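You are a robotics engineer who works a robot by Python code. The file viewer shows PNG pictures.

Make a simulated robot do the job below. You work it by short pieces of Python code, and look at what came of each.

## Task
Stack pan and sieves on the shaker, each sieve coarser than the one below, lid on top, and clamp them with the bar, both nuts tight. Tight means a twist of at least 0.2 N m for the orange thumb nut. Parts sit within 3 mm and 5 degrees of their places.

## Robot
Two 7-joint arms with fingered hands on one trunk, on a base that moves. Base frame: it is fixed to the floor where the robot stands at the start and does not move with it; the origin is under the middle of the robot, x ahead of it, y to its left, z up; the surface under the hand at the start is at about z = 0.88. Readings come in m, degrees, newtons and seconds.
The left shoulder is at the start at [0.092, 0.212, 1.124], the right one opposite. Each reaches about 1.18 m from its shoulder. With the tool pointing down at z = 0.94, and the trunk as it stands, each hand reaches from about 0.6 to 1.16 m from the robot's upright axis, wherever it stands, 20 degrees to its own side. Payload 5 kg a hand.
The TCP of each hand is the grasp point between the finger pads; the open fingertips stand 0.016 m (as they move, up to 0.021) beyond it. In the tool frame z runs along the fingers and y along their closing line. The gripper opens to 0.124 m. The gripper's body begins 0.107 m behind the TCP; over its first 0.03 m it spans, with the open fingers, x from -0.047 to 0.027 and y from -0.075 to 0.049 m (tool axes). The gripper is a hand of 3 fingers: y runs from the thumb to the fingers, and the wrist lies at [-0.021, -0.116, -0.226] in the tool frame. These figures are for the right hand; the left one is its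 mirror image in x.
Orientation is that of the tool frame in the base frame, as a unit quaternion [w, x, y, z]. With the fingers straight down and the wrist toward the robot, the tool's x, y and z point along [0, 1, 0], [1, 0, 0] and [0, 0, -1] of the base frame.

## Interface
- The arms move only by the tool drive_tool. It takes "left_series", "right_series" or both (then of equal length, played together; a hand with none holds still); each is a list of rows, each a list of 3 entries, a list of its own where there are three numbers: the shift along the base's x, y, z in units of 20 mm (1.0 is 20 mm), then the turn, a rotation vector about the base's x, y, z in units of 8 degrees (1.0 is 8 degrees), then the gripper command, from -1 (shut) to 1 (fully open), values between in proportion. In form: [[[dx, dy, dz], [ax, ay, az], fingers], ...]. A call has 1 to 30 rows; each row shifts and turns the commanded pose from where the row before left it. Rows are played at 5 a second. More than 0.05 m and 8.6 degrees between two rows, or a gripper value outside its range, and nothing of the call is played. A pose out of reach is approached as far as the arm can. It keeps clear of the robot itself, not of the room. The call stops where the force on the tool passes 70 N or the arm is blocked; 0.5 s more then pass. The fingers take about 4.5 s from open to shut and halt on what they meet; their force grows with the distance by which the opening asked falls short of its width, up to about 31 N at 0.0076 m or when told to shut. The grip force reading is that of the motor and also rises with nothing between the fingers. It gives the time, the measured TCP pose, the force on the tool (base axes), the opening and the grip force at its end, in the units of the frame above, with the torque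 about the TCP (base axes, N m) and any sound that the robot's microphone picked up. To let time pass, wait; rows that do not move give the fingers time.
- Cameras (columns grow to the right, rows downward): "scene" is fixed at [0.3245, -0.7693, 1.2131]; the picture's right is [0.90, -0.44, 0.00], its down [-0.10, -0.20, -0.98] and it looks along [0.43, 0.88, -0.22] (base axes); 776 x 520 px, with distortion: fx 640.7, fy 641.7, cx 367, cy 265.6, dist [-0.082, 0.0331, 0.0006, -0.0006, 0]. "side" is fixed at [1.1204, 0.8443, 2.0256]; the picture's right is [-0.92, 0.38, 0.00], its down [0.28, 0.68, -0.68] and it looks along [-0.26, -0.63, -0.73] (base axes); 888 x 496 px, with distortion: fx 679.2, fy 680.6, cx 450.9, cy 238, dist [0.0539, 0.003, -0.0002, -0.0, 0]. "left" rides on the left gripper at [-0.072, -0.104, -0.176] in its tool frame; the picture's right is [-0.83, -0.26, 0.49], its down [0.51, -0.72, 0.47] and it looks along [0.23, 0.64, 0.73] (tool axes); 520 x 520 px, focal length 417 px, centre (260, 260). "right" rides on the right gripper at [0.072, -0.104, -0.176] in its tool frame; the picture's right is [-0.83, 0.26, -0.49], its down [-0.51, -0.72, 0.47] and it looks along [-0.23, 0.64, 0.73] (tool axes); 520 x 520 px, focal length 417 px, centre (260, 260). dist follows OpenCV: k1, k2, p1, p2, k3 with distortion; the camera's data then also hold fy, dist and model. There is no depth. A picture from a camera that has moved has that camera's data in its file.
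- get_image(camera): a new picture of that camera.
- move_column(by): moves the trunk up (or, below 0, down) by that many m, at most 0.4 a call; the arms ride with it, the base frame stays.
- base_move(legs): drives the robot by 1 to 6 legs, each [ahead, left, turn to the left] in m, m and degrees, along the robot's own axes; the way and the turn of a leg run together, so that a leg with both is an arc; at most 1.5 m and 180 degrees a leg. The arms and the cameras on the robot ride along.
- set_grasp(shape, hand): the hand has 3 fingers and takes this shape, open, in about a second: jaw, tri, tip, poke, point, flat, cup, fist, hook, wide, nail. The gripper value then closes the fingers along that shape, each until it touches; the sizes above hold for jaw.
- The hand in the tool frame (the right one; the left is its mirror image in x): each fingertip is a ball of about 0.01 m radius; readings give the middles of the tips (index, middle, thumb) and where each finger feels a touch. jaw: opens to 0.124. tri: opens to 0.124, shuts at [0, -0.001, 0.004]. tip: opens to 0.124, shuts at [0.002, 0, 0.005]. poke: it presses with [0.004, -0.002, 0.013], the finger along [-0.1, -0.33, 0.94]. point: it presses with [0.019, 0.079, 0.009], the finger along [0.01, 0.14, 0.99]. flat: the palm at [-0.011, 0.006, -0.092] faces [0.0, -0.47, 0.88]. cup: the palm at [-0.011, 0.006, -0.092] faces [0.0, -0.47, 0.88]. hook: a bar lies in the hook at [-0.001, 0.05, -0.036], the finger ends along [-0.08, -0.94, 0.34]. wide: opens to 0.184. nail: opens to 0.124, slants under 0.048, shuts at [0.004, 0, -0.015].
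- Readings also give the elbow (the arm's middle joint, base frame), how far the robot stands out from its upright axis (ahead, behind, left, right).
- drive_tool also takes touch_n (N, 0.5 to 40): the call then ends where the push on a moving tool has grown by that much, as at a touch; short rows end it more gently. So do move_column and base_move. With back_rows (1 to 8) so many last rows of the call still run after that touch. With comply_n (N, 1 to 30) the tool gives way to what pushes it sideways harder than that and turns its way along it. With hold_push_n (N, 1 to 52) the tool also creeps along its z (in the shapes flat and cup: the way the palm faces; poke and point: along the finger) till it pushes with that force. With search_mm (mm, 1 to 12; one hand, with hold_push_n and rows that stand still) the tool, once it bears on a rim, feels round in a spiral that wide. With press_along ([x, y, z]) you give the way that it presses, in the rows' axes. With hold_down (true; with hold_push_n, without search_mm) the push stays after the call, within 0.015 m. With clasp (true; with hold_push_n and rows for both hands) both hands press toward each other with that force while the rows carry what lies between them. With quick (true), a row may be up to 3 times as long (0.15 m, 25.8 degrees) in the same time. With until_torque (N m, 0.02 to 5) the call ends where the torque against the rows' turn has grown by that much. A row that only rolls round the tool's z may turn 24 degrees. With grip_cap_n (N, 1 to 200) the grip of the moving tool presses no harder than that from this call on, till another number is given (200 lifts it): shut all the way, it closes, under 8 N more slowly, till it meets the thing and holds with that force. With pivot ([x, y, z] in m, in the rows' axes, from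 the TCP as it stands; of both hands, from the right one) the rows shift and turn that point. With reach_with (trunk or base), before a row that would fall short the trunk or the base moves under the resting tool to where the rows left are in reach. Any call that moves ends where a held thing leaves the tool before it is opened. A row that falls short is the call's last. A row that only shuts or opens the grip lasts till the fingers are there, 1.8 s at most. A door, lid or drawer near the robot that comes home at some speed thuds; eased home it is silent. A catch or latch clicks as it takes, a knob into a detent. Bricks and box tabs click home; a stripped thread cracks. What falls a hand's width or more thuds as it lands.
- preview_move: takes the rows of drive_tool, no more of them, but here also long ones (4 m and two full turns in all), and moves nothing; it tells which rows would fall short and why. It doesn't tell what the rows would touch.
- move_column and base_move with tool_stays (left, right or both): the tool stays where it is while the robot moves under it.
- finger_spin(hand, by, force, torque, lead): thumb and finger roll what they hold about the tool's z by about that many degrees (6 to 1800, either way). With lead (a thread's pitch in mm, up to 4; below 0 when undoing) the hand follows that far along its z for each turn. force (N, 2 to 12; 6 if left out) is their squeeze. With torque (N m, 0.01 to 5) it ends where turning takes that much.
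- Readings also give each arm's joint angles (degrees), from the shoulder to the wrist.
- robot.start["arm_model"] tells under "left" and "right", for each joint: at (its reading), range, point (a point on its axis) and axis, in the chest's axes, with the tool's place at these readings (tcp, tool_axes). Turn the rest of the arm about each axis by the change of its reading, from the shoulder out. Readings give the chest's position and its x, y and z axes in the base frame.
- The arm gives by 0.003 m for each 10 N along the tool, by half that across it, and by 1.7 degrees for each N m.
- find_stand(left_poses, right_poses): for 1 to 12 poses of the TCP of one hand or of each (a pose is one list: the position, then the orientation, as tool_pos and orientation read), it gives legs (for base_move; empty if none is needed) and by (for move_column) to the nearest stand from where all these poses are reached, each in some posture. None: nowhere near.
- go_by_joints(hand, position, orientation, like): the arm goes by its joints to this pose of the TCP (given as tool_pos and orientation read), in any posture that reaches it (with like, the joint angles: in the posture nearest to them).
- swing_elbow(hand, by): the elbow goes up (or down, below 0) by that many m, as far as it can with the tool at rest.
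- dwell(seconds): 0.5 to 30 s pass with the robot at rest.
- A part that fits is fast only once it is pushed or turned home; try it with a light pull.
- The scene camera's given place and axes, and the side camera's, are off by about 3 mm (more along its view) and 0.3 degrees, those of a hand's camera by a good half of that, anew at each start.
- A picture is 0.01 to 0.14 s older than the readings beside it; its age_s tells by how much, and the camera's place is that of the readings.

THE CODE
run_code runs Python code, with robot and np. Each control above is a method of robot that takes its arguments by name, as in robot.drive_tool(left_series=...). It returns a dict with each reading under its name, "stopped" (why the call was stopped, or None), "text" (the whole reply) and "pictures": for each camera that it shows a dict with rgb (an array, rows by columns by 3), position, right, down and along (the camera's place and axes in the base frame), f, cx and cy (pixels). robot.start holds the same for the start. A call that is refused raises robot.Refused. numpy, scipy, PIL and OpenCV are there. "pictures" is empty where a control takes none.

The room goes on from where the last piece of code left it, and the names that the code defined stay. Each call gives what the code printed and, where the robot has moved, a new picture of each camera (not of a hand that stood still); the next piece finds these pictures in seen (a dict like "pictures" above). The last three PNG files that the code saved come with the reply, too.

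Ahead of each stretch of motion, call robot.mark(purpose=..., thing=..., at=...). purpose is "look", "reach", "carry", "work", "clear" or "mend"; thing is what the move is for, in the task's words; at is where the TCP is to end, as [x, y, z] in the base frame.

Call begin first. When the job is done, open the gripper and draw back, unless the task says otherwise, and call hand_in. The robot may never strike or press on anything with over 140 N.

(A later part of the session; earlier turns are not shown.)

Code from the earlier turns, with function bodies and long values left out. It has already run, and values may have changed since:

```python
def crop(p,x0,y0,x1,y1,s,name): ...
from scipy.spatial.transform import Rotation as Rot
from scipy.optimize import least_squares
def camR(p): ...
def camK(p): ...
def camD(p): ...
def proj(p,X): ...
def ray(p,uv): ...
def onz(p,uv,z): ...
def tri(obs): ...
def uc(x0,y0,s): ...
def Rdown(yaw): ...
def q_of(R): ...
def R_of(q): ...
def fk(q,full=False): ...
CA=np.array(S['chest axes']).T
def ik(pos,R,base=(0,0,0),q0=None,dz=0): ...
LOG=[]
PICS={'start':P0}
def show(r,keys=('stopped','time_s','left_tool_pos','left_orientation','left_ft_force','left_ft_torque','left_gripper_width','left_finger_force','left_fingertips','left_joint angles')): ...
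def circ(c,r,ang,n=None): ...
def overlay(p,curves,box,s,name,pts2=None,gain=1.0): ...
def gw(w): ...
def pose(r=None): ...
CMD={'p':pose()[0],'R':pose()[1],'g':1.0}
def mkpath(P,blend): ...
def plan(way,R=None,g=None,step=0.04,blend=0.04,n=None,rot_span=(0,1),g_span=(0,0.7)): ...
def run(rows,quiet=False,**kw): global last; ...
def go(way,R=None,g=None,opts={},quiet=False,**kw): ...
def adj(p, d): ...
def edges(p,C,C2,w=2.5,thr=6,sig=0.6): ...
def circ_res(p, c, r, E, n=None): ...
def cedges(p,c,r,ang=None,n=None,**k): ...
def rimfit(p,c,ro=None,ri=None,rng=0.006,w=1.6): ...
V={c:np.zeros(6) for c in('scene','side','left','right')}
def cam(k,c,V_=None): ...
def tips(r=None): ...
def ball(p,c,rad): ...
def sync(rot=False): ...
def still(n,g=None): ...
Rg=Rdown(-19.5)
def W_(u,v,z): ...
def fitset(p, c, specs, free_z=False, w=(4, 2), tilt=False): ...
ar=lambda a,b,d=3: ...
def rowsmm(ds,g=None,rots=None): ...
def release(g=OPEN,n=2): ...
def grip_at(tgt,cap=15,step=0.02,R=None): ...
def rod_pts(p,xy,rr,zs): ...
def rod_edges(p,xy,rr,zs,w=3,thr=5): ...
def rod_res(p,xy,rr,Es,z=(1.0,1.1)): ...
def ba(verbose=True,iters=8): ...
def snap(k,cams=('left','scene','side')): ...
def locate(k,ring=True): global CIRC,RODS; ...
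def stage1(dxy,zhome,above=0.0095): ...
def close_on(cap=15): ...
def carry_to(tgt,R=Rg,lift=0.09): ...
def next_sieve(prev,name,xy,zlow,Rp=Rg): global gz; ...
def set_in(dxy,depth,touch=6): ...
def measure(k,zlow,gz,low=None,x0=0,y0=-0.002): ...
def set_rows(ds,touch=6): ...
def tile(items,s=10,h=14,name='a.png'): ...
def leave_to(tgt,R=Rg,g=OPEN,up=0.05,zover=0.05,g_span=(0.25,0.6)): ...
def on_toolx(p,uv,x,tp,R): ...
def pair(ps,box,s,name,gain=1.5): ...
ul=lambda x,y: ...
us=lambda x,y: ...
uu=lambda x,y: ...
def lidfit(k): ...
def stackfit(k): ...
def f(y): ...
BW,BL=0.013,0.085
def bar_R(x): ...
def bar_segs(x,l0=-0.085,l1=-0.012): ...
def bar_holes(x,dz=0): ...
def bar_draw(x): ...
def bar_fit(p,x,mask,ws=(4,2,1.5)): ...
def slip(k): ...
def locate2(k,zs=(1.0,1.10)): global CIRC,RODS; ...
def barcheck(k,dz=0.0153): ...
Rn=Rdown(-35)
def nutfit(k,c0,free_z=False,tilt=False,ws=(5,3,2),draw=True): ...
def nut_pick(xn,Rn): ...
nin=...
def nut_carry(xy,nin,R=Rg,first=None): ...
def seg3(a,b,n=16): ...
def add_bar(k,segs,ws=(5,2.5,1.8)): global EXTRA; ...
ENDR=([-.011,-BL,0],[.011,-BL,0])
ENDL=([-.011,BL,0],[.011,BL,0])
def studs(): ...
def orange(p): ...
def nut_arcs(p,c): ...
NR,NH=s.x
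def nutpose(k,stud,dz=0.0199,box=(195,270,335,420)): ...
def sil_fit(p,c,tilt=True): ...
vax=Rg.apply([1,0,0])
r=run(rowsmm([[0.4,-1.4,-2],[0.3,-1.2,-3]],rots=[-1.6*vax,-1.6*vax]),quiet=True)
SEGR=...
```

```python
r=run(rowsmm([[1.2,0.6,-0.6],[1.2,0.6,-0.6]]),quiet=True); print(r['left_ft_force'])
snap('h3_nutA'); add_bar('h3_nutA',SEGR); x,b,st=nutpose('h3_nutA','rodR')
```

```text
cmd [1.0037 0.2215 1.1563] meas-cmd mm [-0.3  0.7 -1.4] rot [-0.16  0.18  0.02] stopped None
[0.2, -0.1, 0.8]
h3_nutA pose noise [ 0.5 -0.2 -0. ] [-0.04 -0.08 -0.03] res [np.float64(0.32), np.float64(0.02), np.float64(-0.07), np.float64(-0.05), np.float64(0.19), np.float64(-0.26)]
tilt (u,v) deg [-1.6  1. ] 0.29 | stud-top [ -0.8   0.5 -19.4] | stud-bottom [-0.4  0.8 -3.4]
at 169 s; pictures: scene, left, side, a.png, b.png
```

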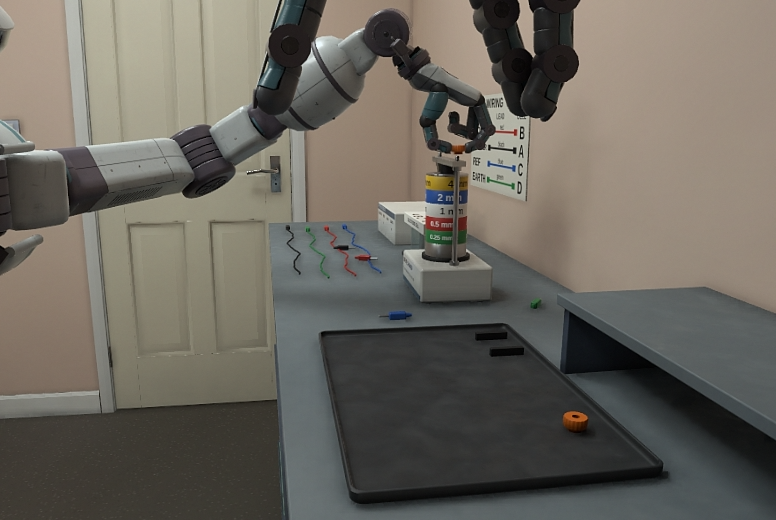

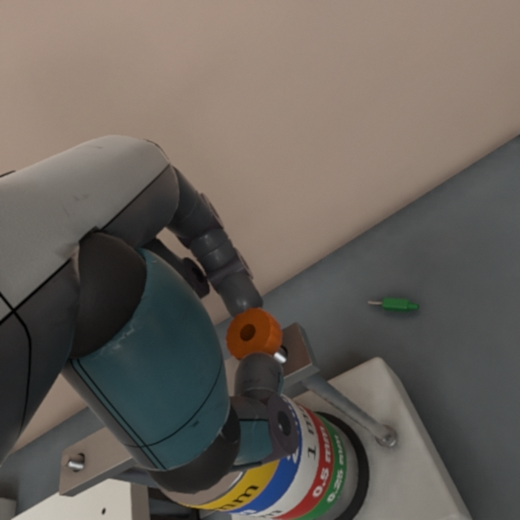

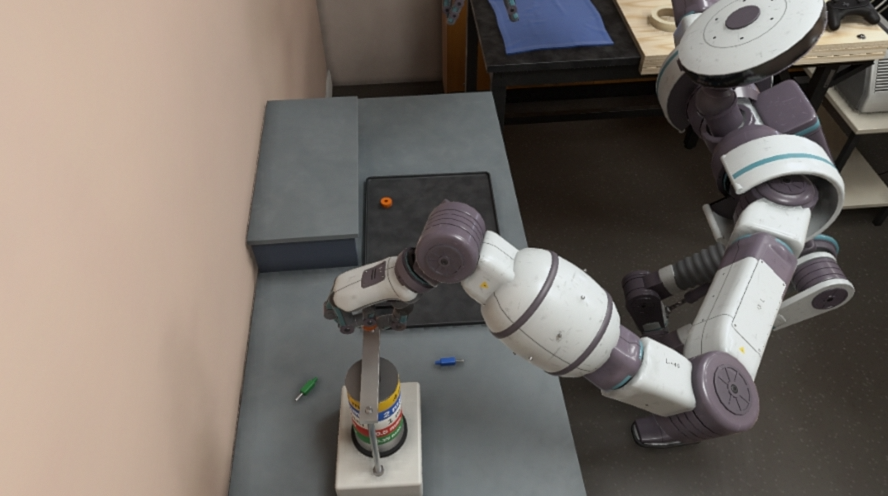

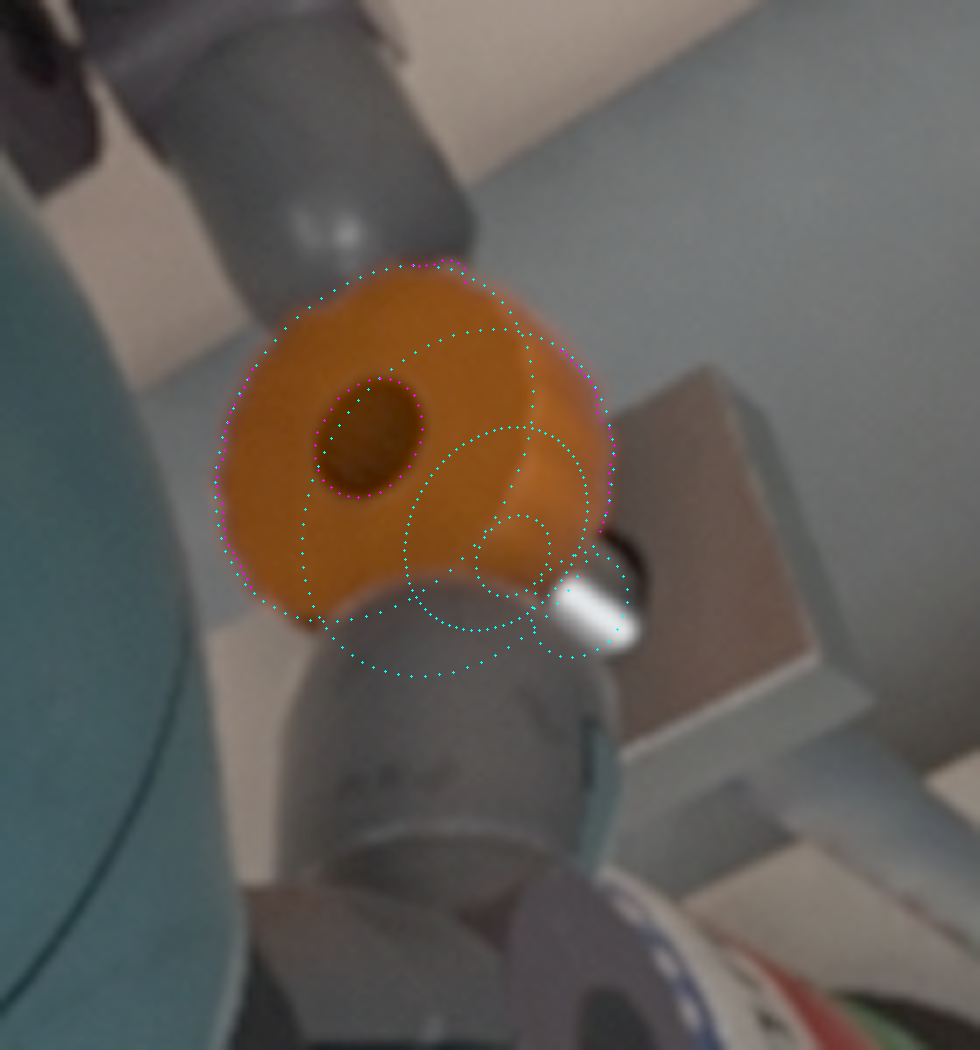

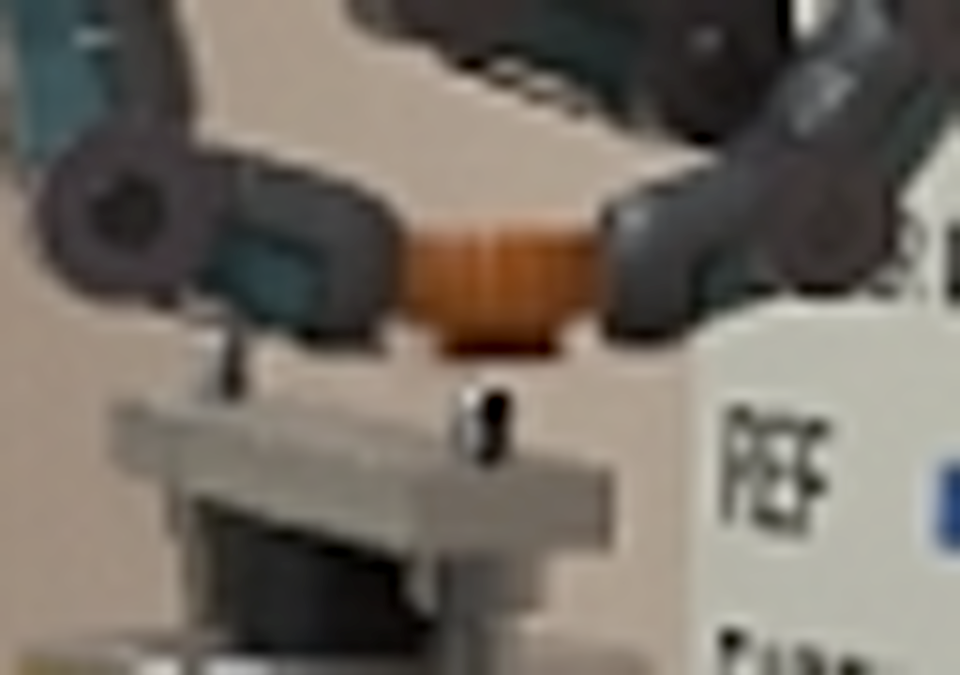

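```python
r=set_rows([[-0.5,0.3,-1.0],[0,0,-1.2],[0,0,-1.0],[0,0,-0.8],[0,0,-0.8],[0,0,-0.8],[0,0,-0.8],[0,0,-0.8]],touch=2)
print(r.get('left_touch'))
snap('h4_nutA'); add_bar('h4_nutA',SEGR); x,b,st=nutpose('h4_nutA','rodR')
```

```text
cmd [1.0032 0.2218 1.1491] meas-cmd mm [-0.7  0.5  2.7] rot [-0.16  0.18  0.02] stopped stopped in row 6 (left hand): the force on the tool changed by as much as was asked; the commanded pose now lies on the row's line, as far along as the tool got
{'left_tool_pos': [1.0025, 0.2223, 1.1518], 'left_ft_force': [0.6, 0.6, 0.2], 'left_ft_torque': [-0.02, 0.0, 0.0], 'left_gripper_width': 0.019}
[]
[[-0.0063, 0.0106, -0.0153], None, [-0.0033, -0.0137, -0.0155]]
h4_nutA pose noise [ 0.3  0.1 -0.4] [ 0.04 -0.01 -0.03] res [np.float64(0.13), np.float64(0.11), np.float64(-0.13), np.float64(-0.1), np.float64(0.23), np.float64(-0.2)]
tilt (u,v) deg [-1.5  0.4] 0.2 | stud-top [ -0.9   1.1 -16.2] | stud-bottom [-0.6  1.5 -0.3]
at 170 s; pictures: scene, side, a.png, b.png
```

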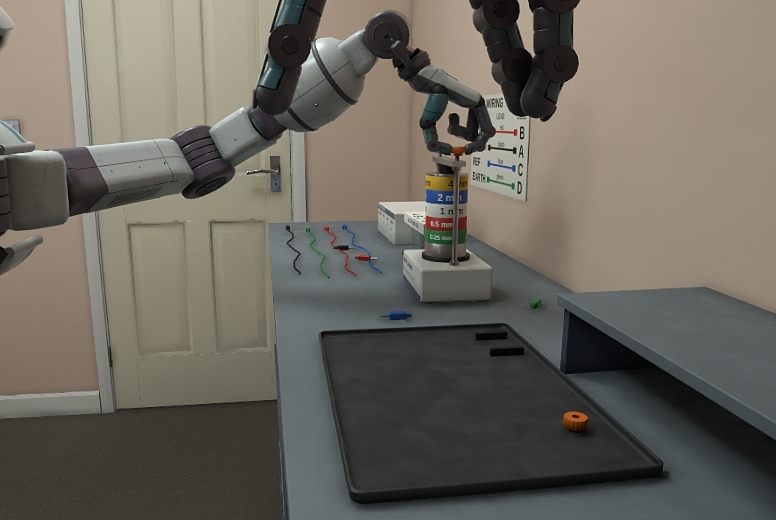

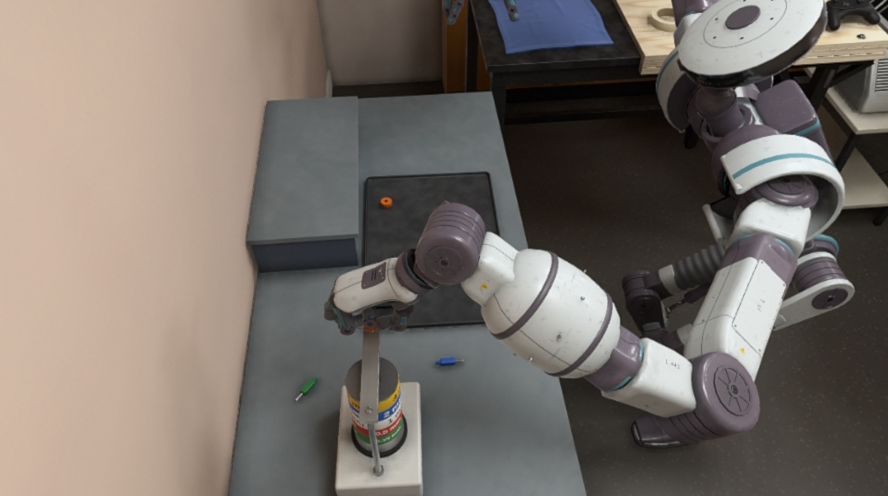

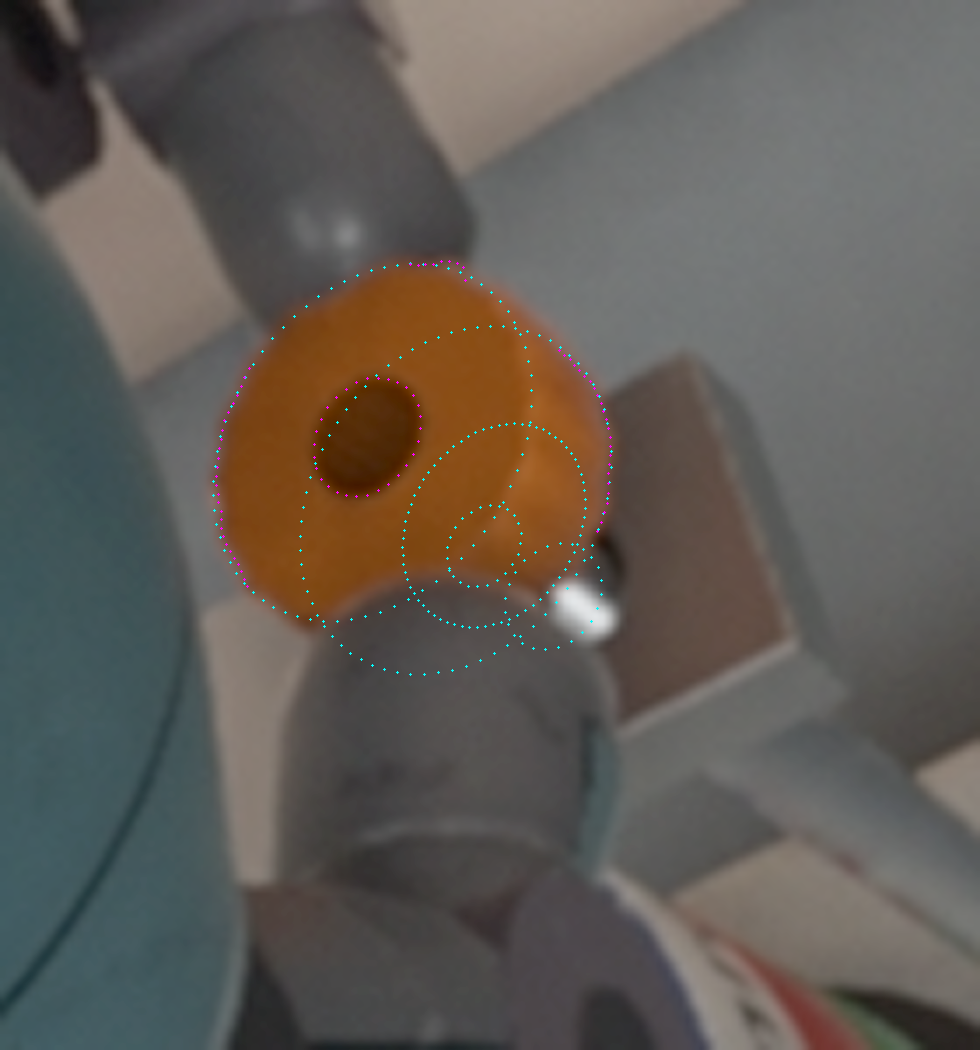

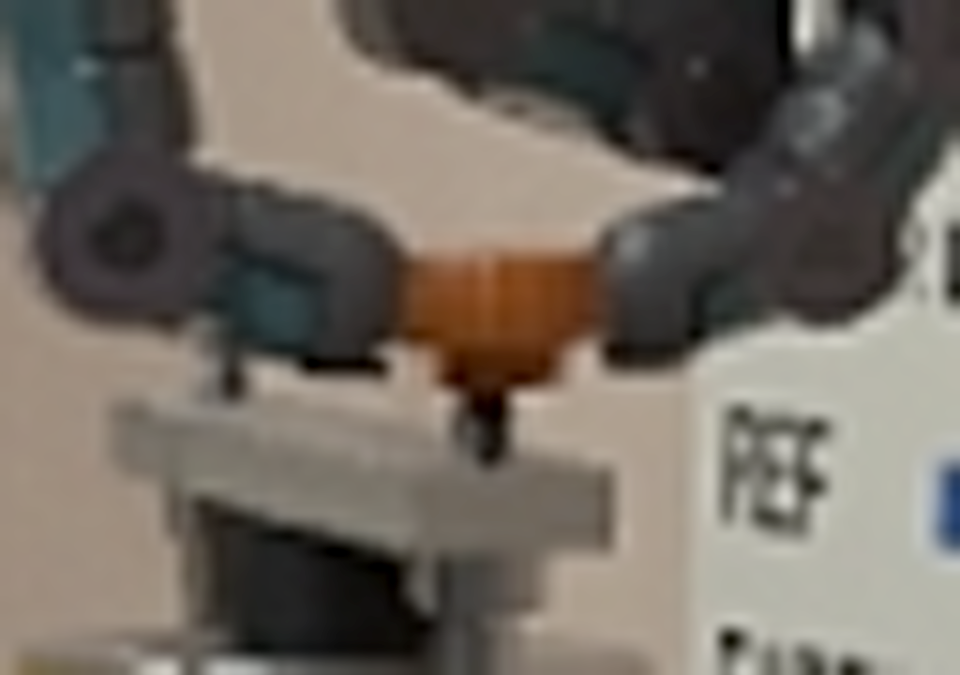

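```python
r=set_rows([[-0.45,0.7,0.1],[-0.45,0.7,0],[0,0,-0.6],[0,0,-0.7],[0,0,-0.7],[0,0,-0.7],[0,0,-0.7],[0,0,-0.7]],touch=2.5)
print(r.get('left_touch'))
snap('h5_nutA'); add_bar('h5_nutA',SEGR); x,b,st=nutpose('h5_nutA','rodR')
```

```text
cmd [1.0023 0.2232 1.1478] meas-cmd mm [-1.5  0.4  1.6] rot [-0.16  0.18  0.02] stopped stopped in row 7 (left hand): the force on the tool changed by as much as was asked; the commanded pose now lies on the row's line, as far along as the tool got
{'left_tool_pos': [1.0008, 0.2236, 1.1494], 'left_ft_force': [0.5, -0.5, -0.2], 'left_ft_torque': [-0.01, 0.0, 0.01], 'left_gripper_width': 0.0191}
[]
[[-0.006, 0.0107, -0.015], None, [-0.0029, -0.0141, -0.0163]]
h5_nutA pose noise [ 0.  -0.6 -0.1] [-0.08  0.01 -0.05] res [np.float64(0.07), np.float64(0.11), np.float64(-0.05), np.float64(-0.05), np.float64(0.25), np.float64(-0.24)]
tilt (u,v) deg [-7.9 -2.1] 0.26 | stud-top [  0.9  -0.2 -13.9] | stud-bottom [1.1 2.1 1.9]
at 172 s; pictures: scene, side, a.png, b.png
```

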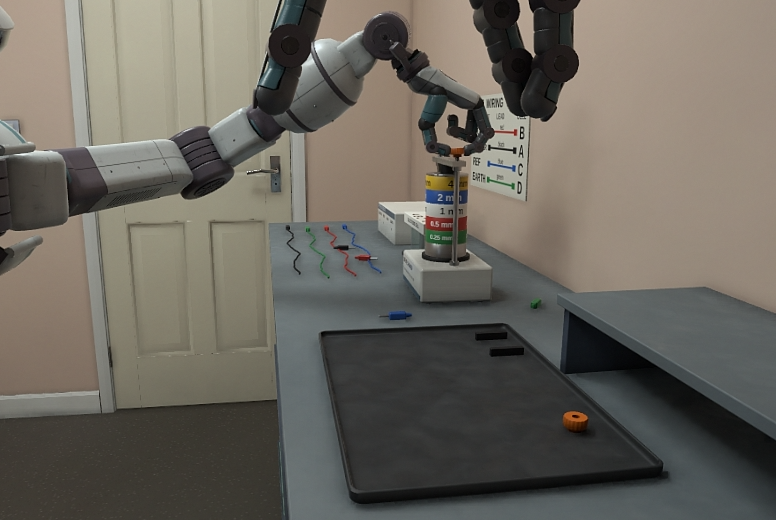

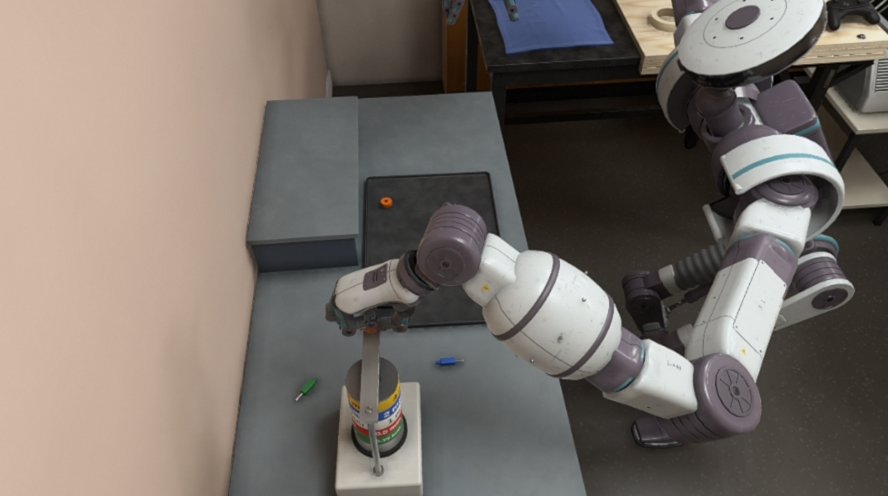

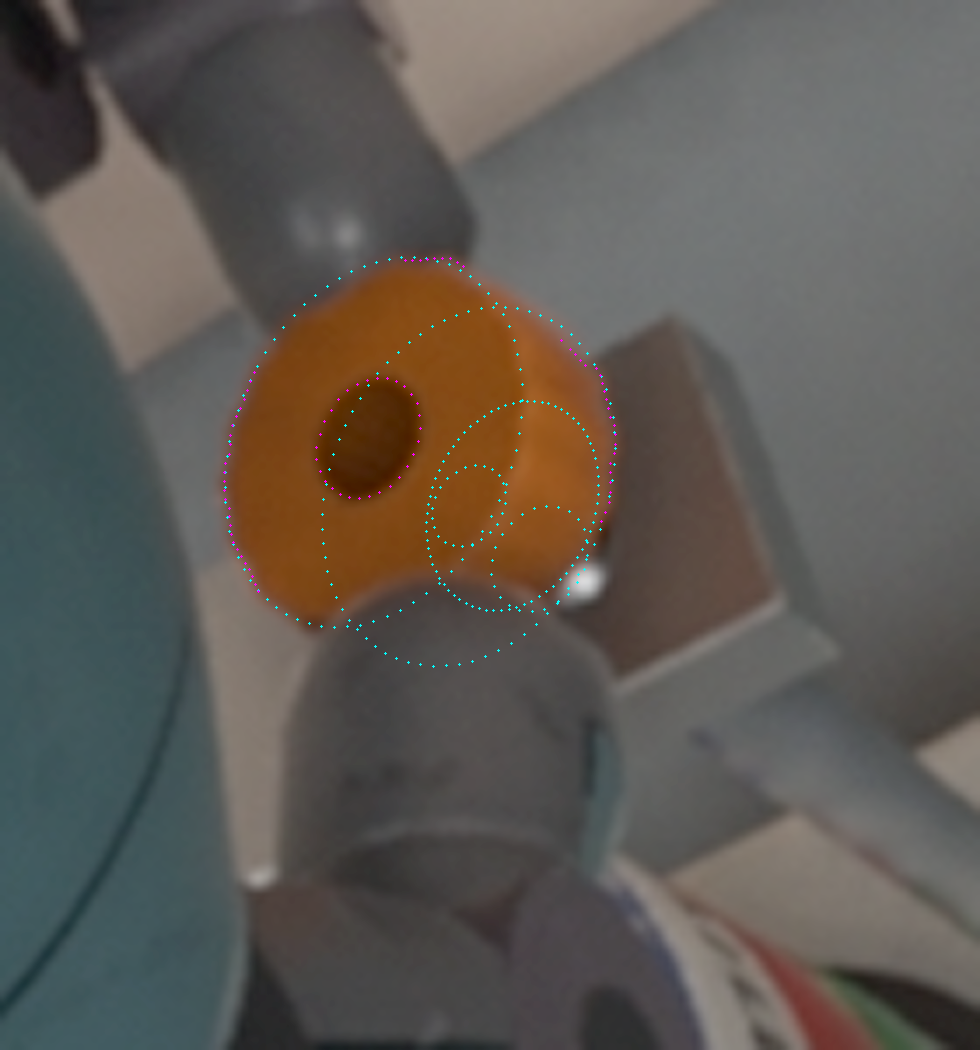

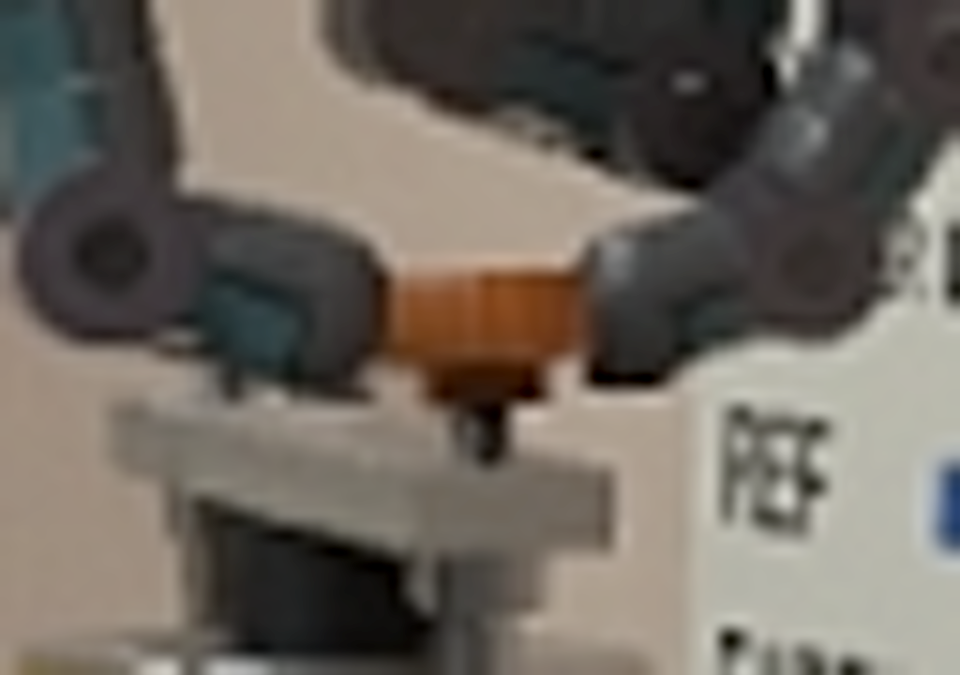

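```python
uax=Rg.apply([0,1,0]); tp,tR=pose()
piv=tR.apply([-0.004,-0.002,-0.015])
robot.mark(purpose='work',thing='thumb nut',at=[*tp[:2],1.143])
def run_piv(rows,piv,**kw):
    p0,R0=CMD['p'].copy(),CMD['R']
    r=run(rows,pivot=list(map(float,piv)),**kw)
    if not(r['stopped'] or 'hold_push_n' in kw): CMD['p']=CMD['p']+piv-(CMD['R']*R0.inv()).apply(piv)
    if r['stopped']: CMD['R']=pose()[1]
    return r
r=run_piv(rowsmm([[0,0,0]]*2,rots=[2*uax,2*uax]),piv,quiet=True)
snap('h6_nutA'); add_bar('h6_nutA',SEGR); x,b,st=nutpose('h6_nutA','rodR'); print(r['left_ft_force'])
if np.linalg.norm((st-b)[:2])<0.0022 and (st-b)[2]>0.0005:
    tp,tR=pose()
    r=run_piv(still(1)+rowsmm([[0,0,0]]*5,rots=[[0,0,-7]]*5)+still(2),np.r_[(st-tp)[:2],0.01],hold_push_n=2,press_along=[0,0,-1])
    snap('h7_nutA'); x,b,st=nutpose('h7_nutA','rodR')
```

```text
cmd [1.0023 0.2232 1.1494] meas-cmd mm [-1.   1.3  0.1] rot [-0.14  0.12  0.04] stopped None
h6_nutA pose noise [-0.9  0.9  0.1] [ 0.15  0.11 -0.01] res [np.float64(-0.2), np.float64(0.0), np.float64(-0.1), np.float64(0.04), np.float64(0.39), np.float64(-0.29)]
tilt (u,v) deg [-5.6 -2. ] 0.16 | stud-top [ -0.4  -3.2 -14.3] | stud-bottom [-0.4 -1.5  1.6]
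[0.2, -1.7, 0.0]
time_s: 174.5
left_tool_pos: [1.0046, 0.2209, 1.1473]
left_orientation: [0.014, 0.952, 0.302, 0.042]
left_ft_force: [2.0, -2.4, 1.0]
left_mean force: [0.73, -3.25, 0.83]
left_ft_torque: [0.08, 0.02, 0.06]
left_gripper_width: 0.0193
left_finger_force: 6.9
left_shape: nail
left_fingertips: [[-0.0065, 0.0174, -0.0144], [0.0127, -0.0032, -0.0709], [-0.0034, -0.023, -0.0169]]
left_touch: [[-0.0064, 0.0112, -0.0147], -, [-0.0034, -0.0145, -0.0153]]
left_joint angles: [121.2, 58.8, -51.8, 74.1, 88.8, -84.9, -21.7]
left_elbow: [0.5995, 0.4944, 1.1299]
left joints allow a turn about the tool's z of: [60.0, -180.0]
robot x, y, heading: [0.0455, 0.0534, -20.6]
cmd [1.0027 0.2242 1.1497] meas-cmd mm [ 1.9 -3.3 -2.4] rot [ 0.23  0.04 -0.18] stopped None
tilt (u,v) deg [-3.1  2.5] 0.19 | stud-top [  0.   -1.6 -12.1] | stud-bottom [ 1.  -1.1  3.9]
at 175 s; pictures: scene, left, side, a.png, b.png
```

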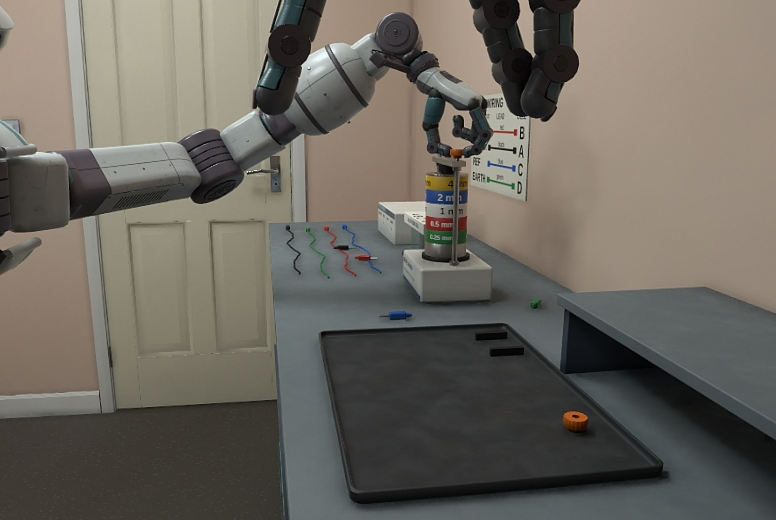

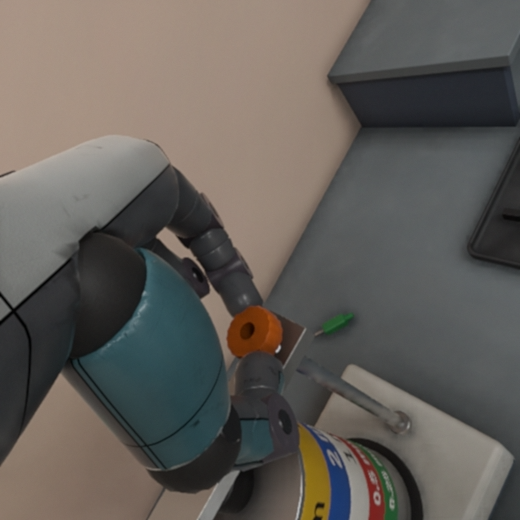

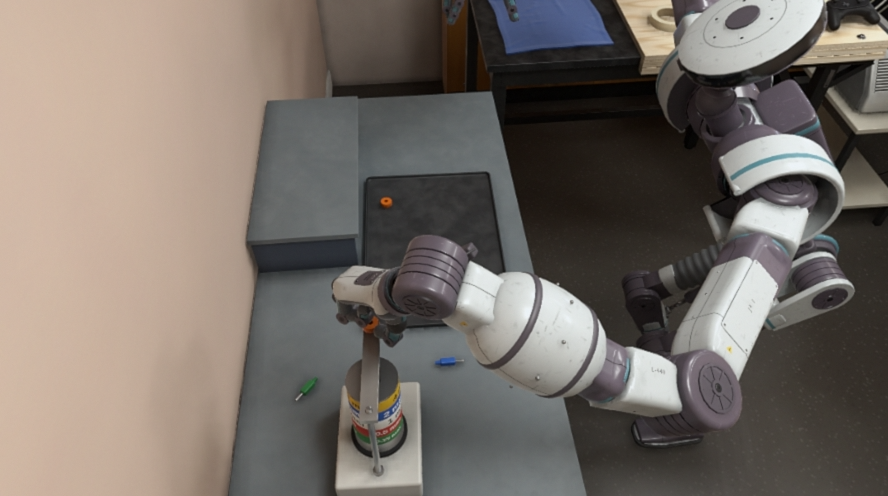

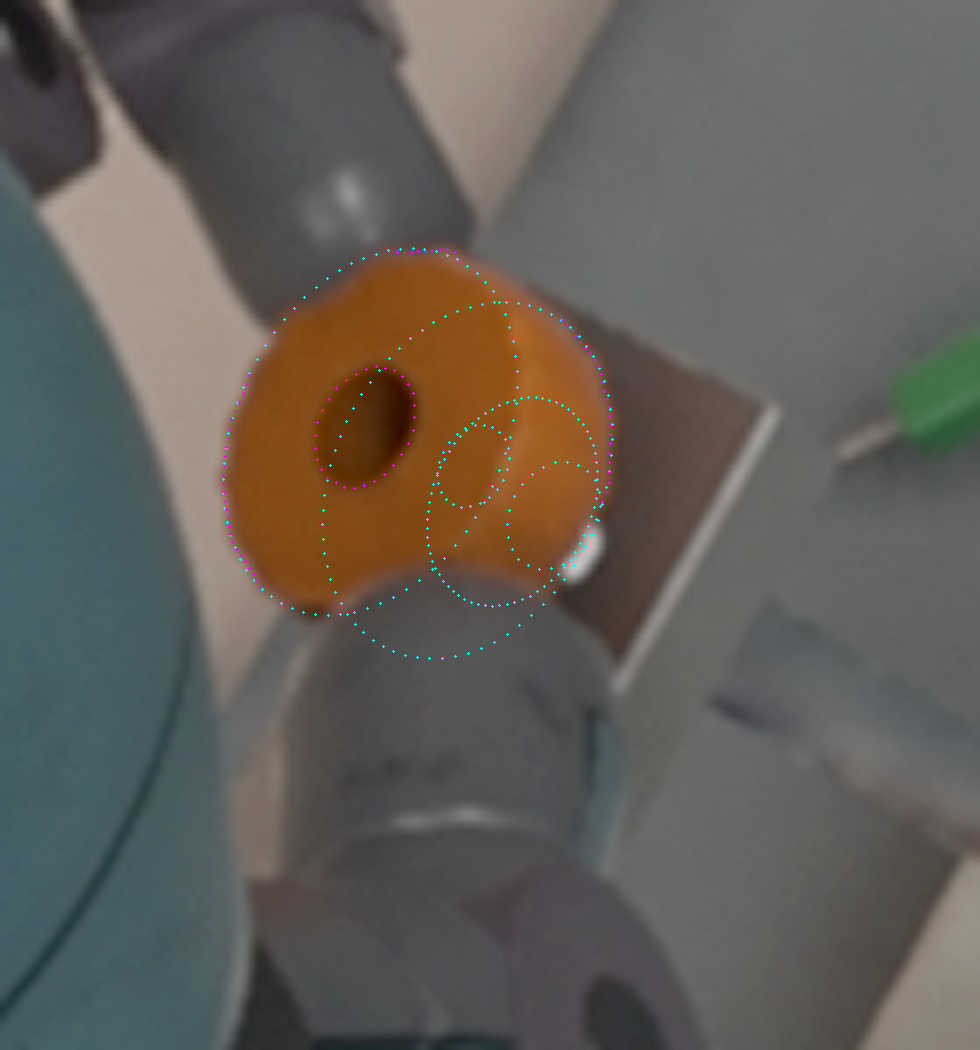

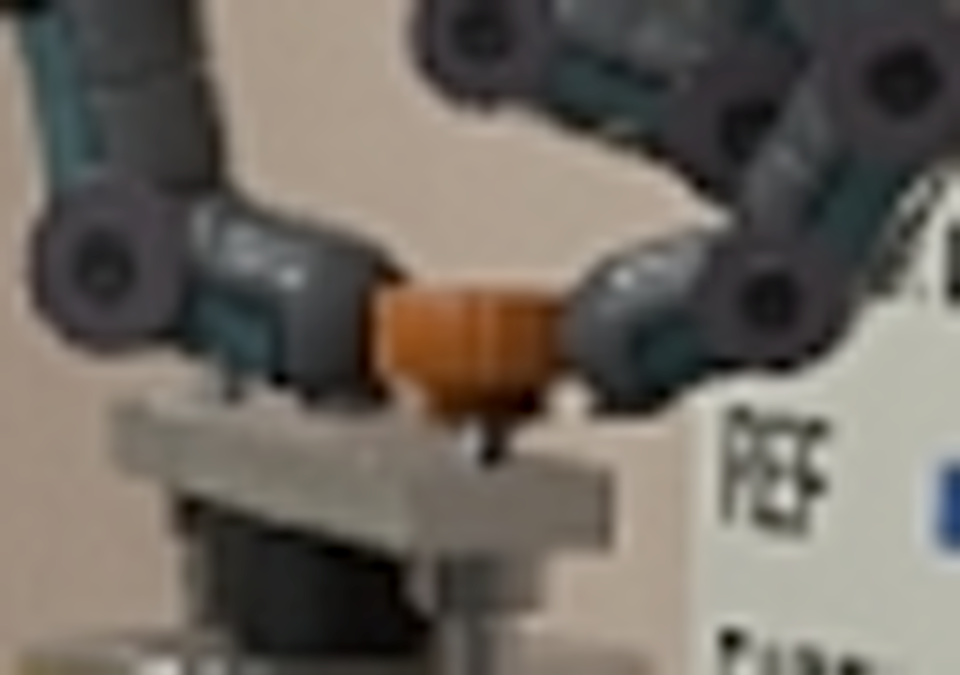

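```python
snap('nA9')
x,b,st=nutpose('nA9','rodR')
print(x,nin)
from PIL import Image
Image.fromarray(cam('nA9','left')['rgb']).resize((1040,1040)).save('c.png')
```

```text
tilt (u,v) deg [-2.9  2.5] 0.17 | stud-top [  0.   -1.6 -12.1] | stud-bottom [ 1.  -1.1  3.9]
[ 0.9972  0.2215  1.1667 -0.0327  0.0577] [-0.004  -0.0022 -0.02  ]
at 175 s; pictures: a.png, b.png, c.png
```

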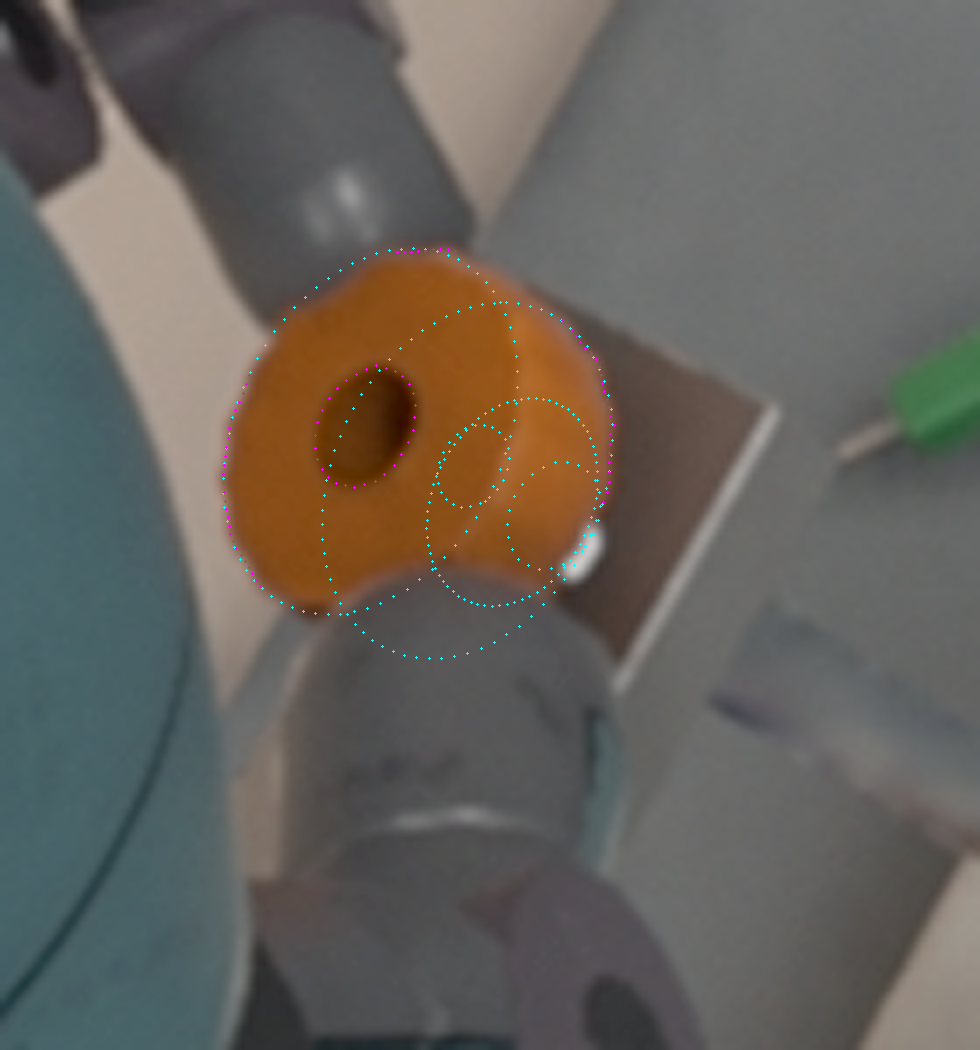

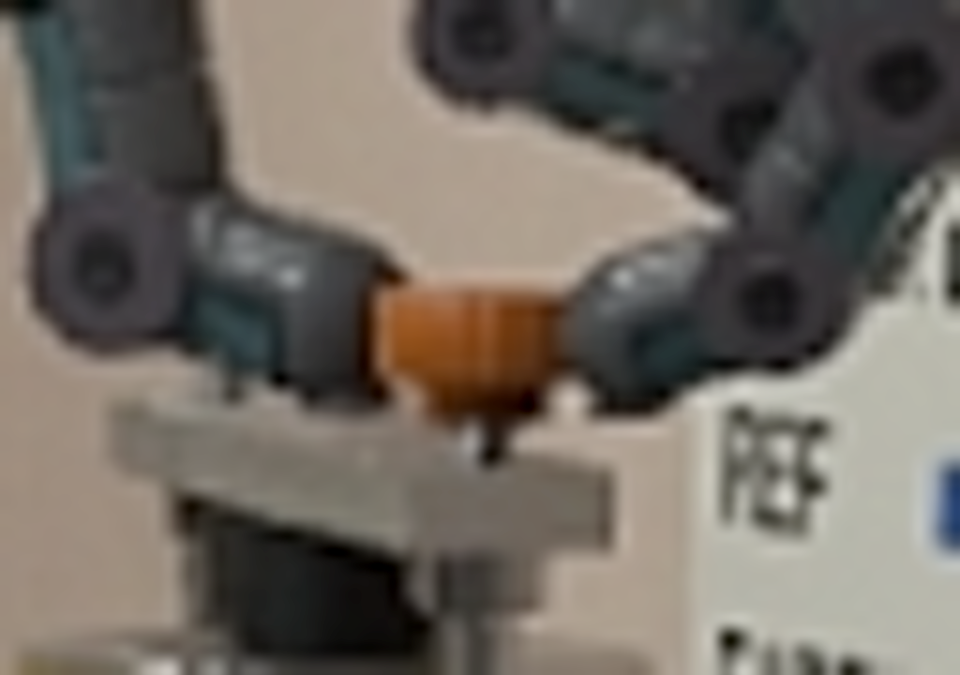

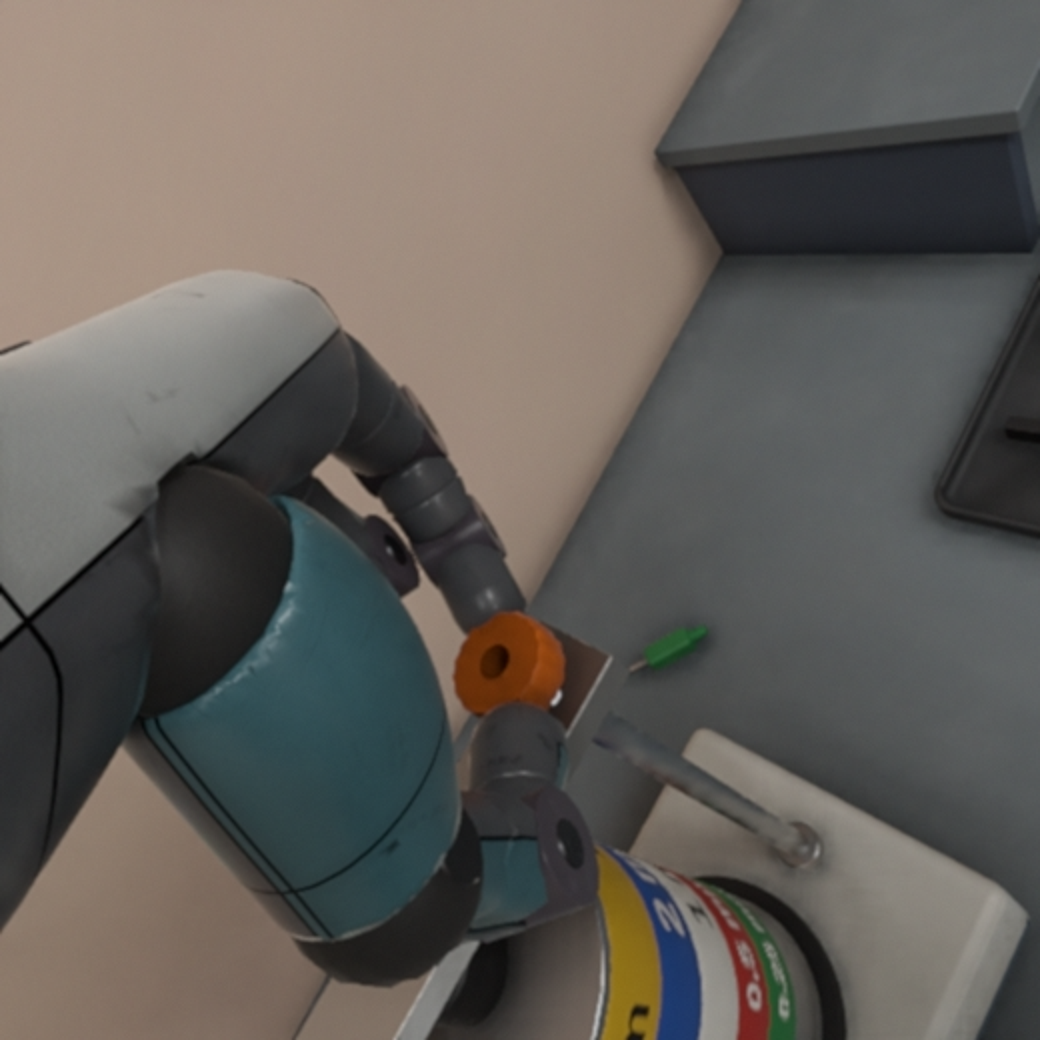

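```python
PINN=np.array([-0.0046,-0.0022,-0.015])
tgt=np.r_[V['rodR'][:2]-Rg.apply(PINN)[:2],1.1480]
robot.mark(purpose='work',thing='thumb nut',at=tgt.tolist())
r=run(still(1,gw(0.036)))
print(r.get('left_touch'),r['left_fingertips'])
snap('nA10'); x,b,st=nutpose('nA10','rodR'); print(x)
```

```text
time_s: 175.9
left_tool_pos: [1.0034, 0.2217, 1.1464]
left_orientation: [0.012, 0.952, 0.303, 0.041]
left_ft_force: [0.8, 0.1, -0.2]
left_mean force: [0.56, -1.37, 0.72]
left_ft_torque: [-0.01, 0.0, 0.02]
left_gripper_width: 0.0368
left_finger_force: 0.1
left_shape: nail
left_fingertips: [[-0.004, 0.0274, -0.0137], [0.0131, -0.0049, -0.0591], [-0.0036, -0.029, -0.0173]]
left_joint angles: [121.0, 59.0, -51.8, 74.3, 88.9, -84.8, -21.5]
left_elbow: [0.5979, 0.4932, 1.1278]
left joints allow a turn about the tool's z of: [60.0, -180.0]
robot x, y, heading: [0.0455, 0.0534, -20.6]
cmd [1.0046 0.2209 1.1473] meas-cmd mm [-1.2  0.8 -0.9] rot [ 0.41  0.22 -0.06] stopped None
None [[-0.004, 0.0274, -0.0137], [0.0131, -0.0049, -0.0591], [-0.0036, -0.029, -0.0173]]
tilt (u,v) deg [-3.   0.7] 0.17 | stud-top [ -1.6   0.5 -11.2] | stud-bottom [-1.1  1.3  4.8]
[ 0.9988  0.2194  1.1658 -0.0452  0.0296]
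at 176 s; pictures: scene, left, side, a.png, b.png
```

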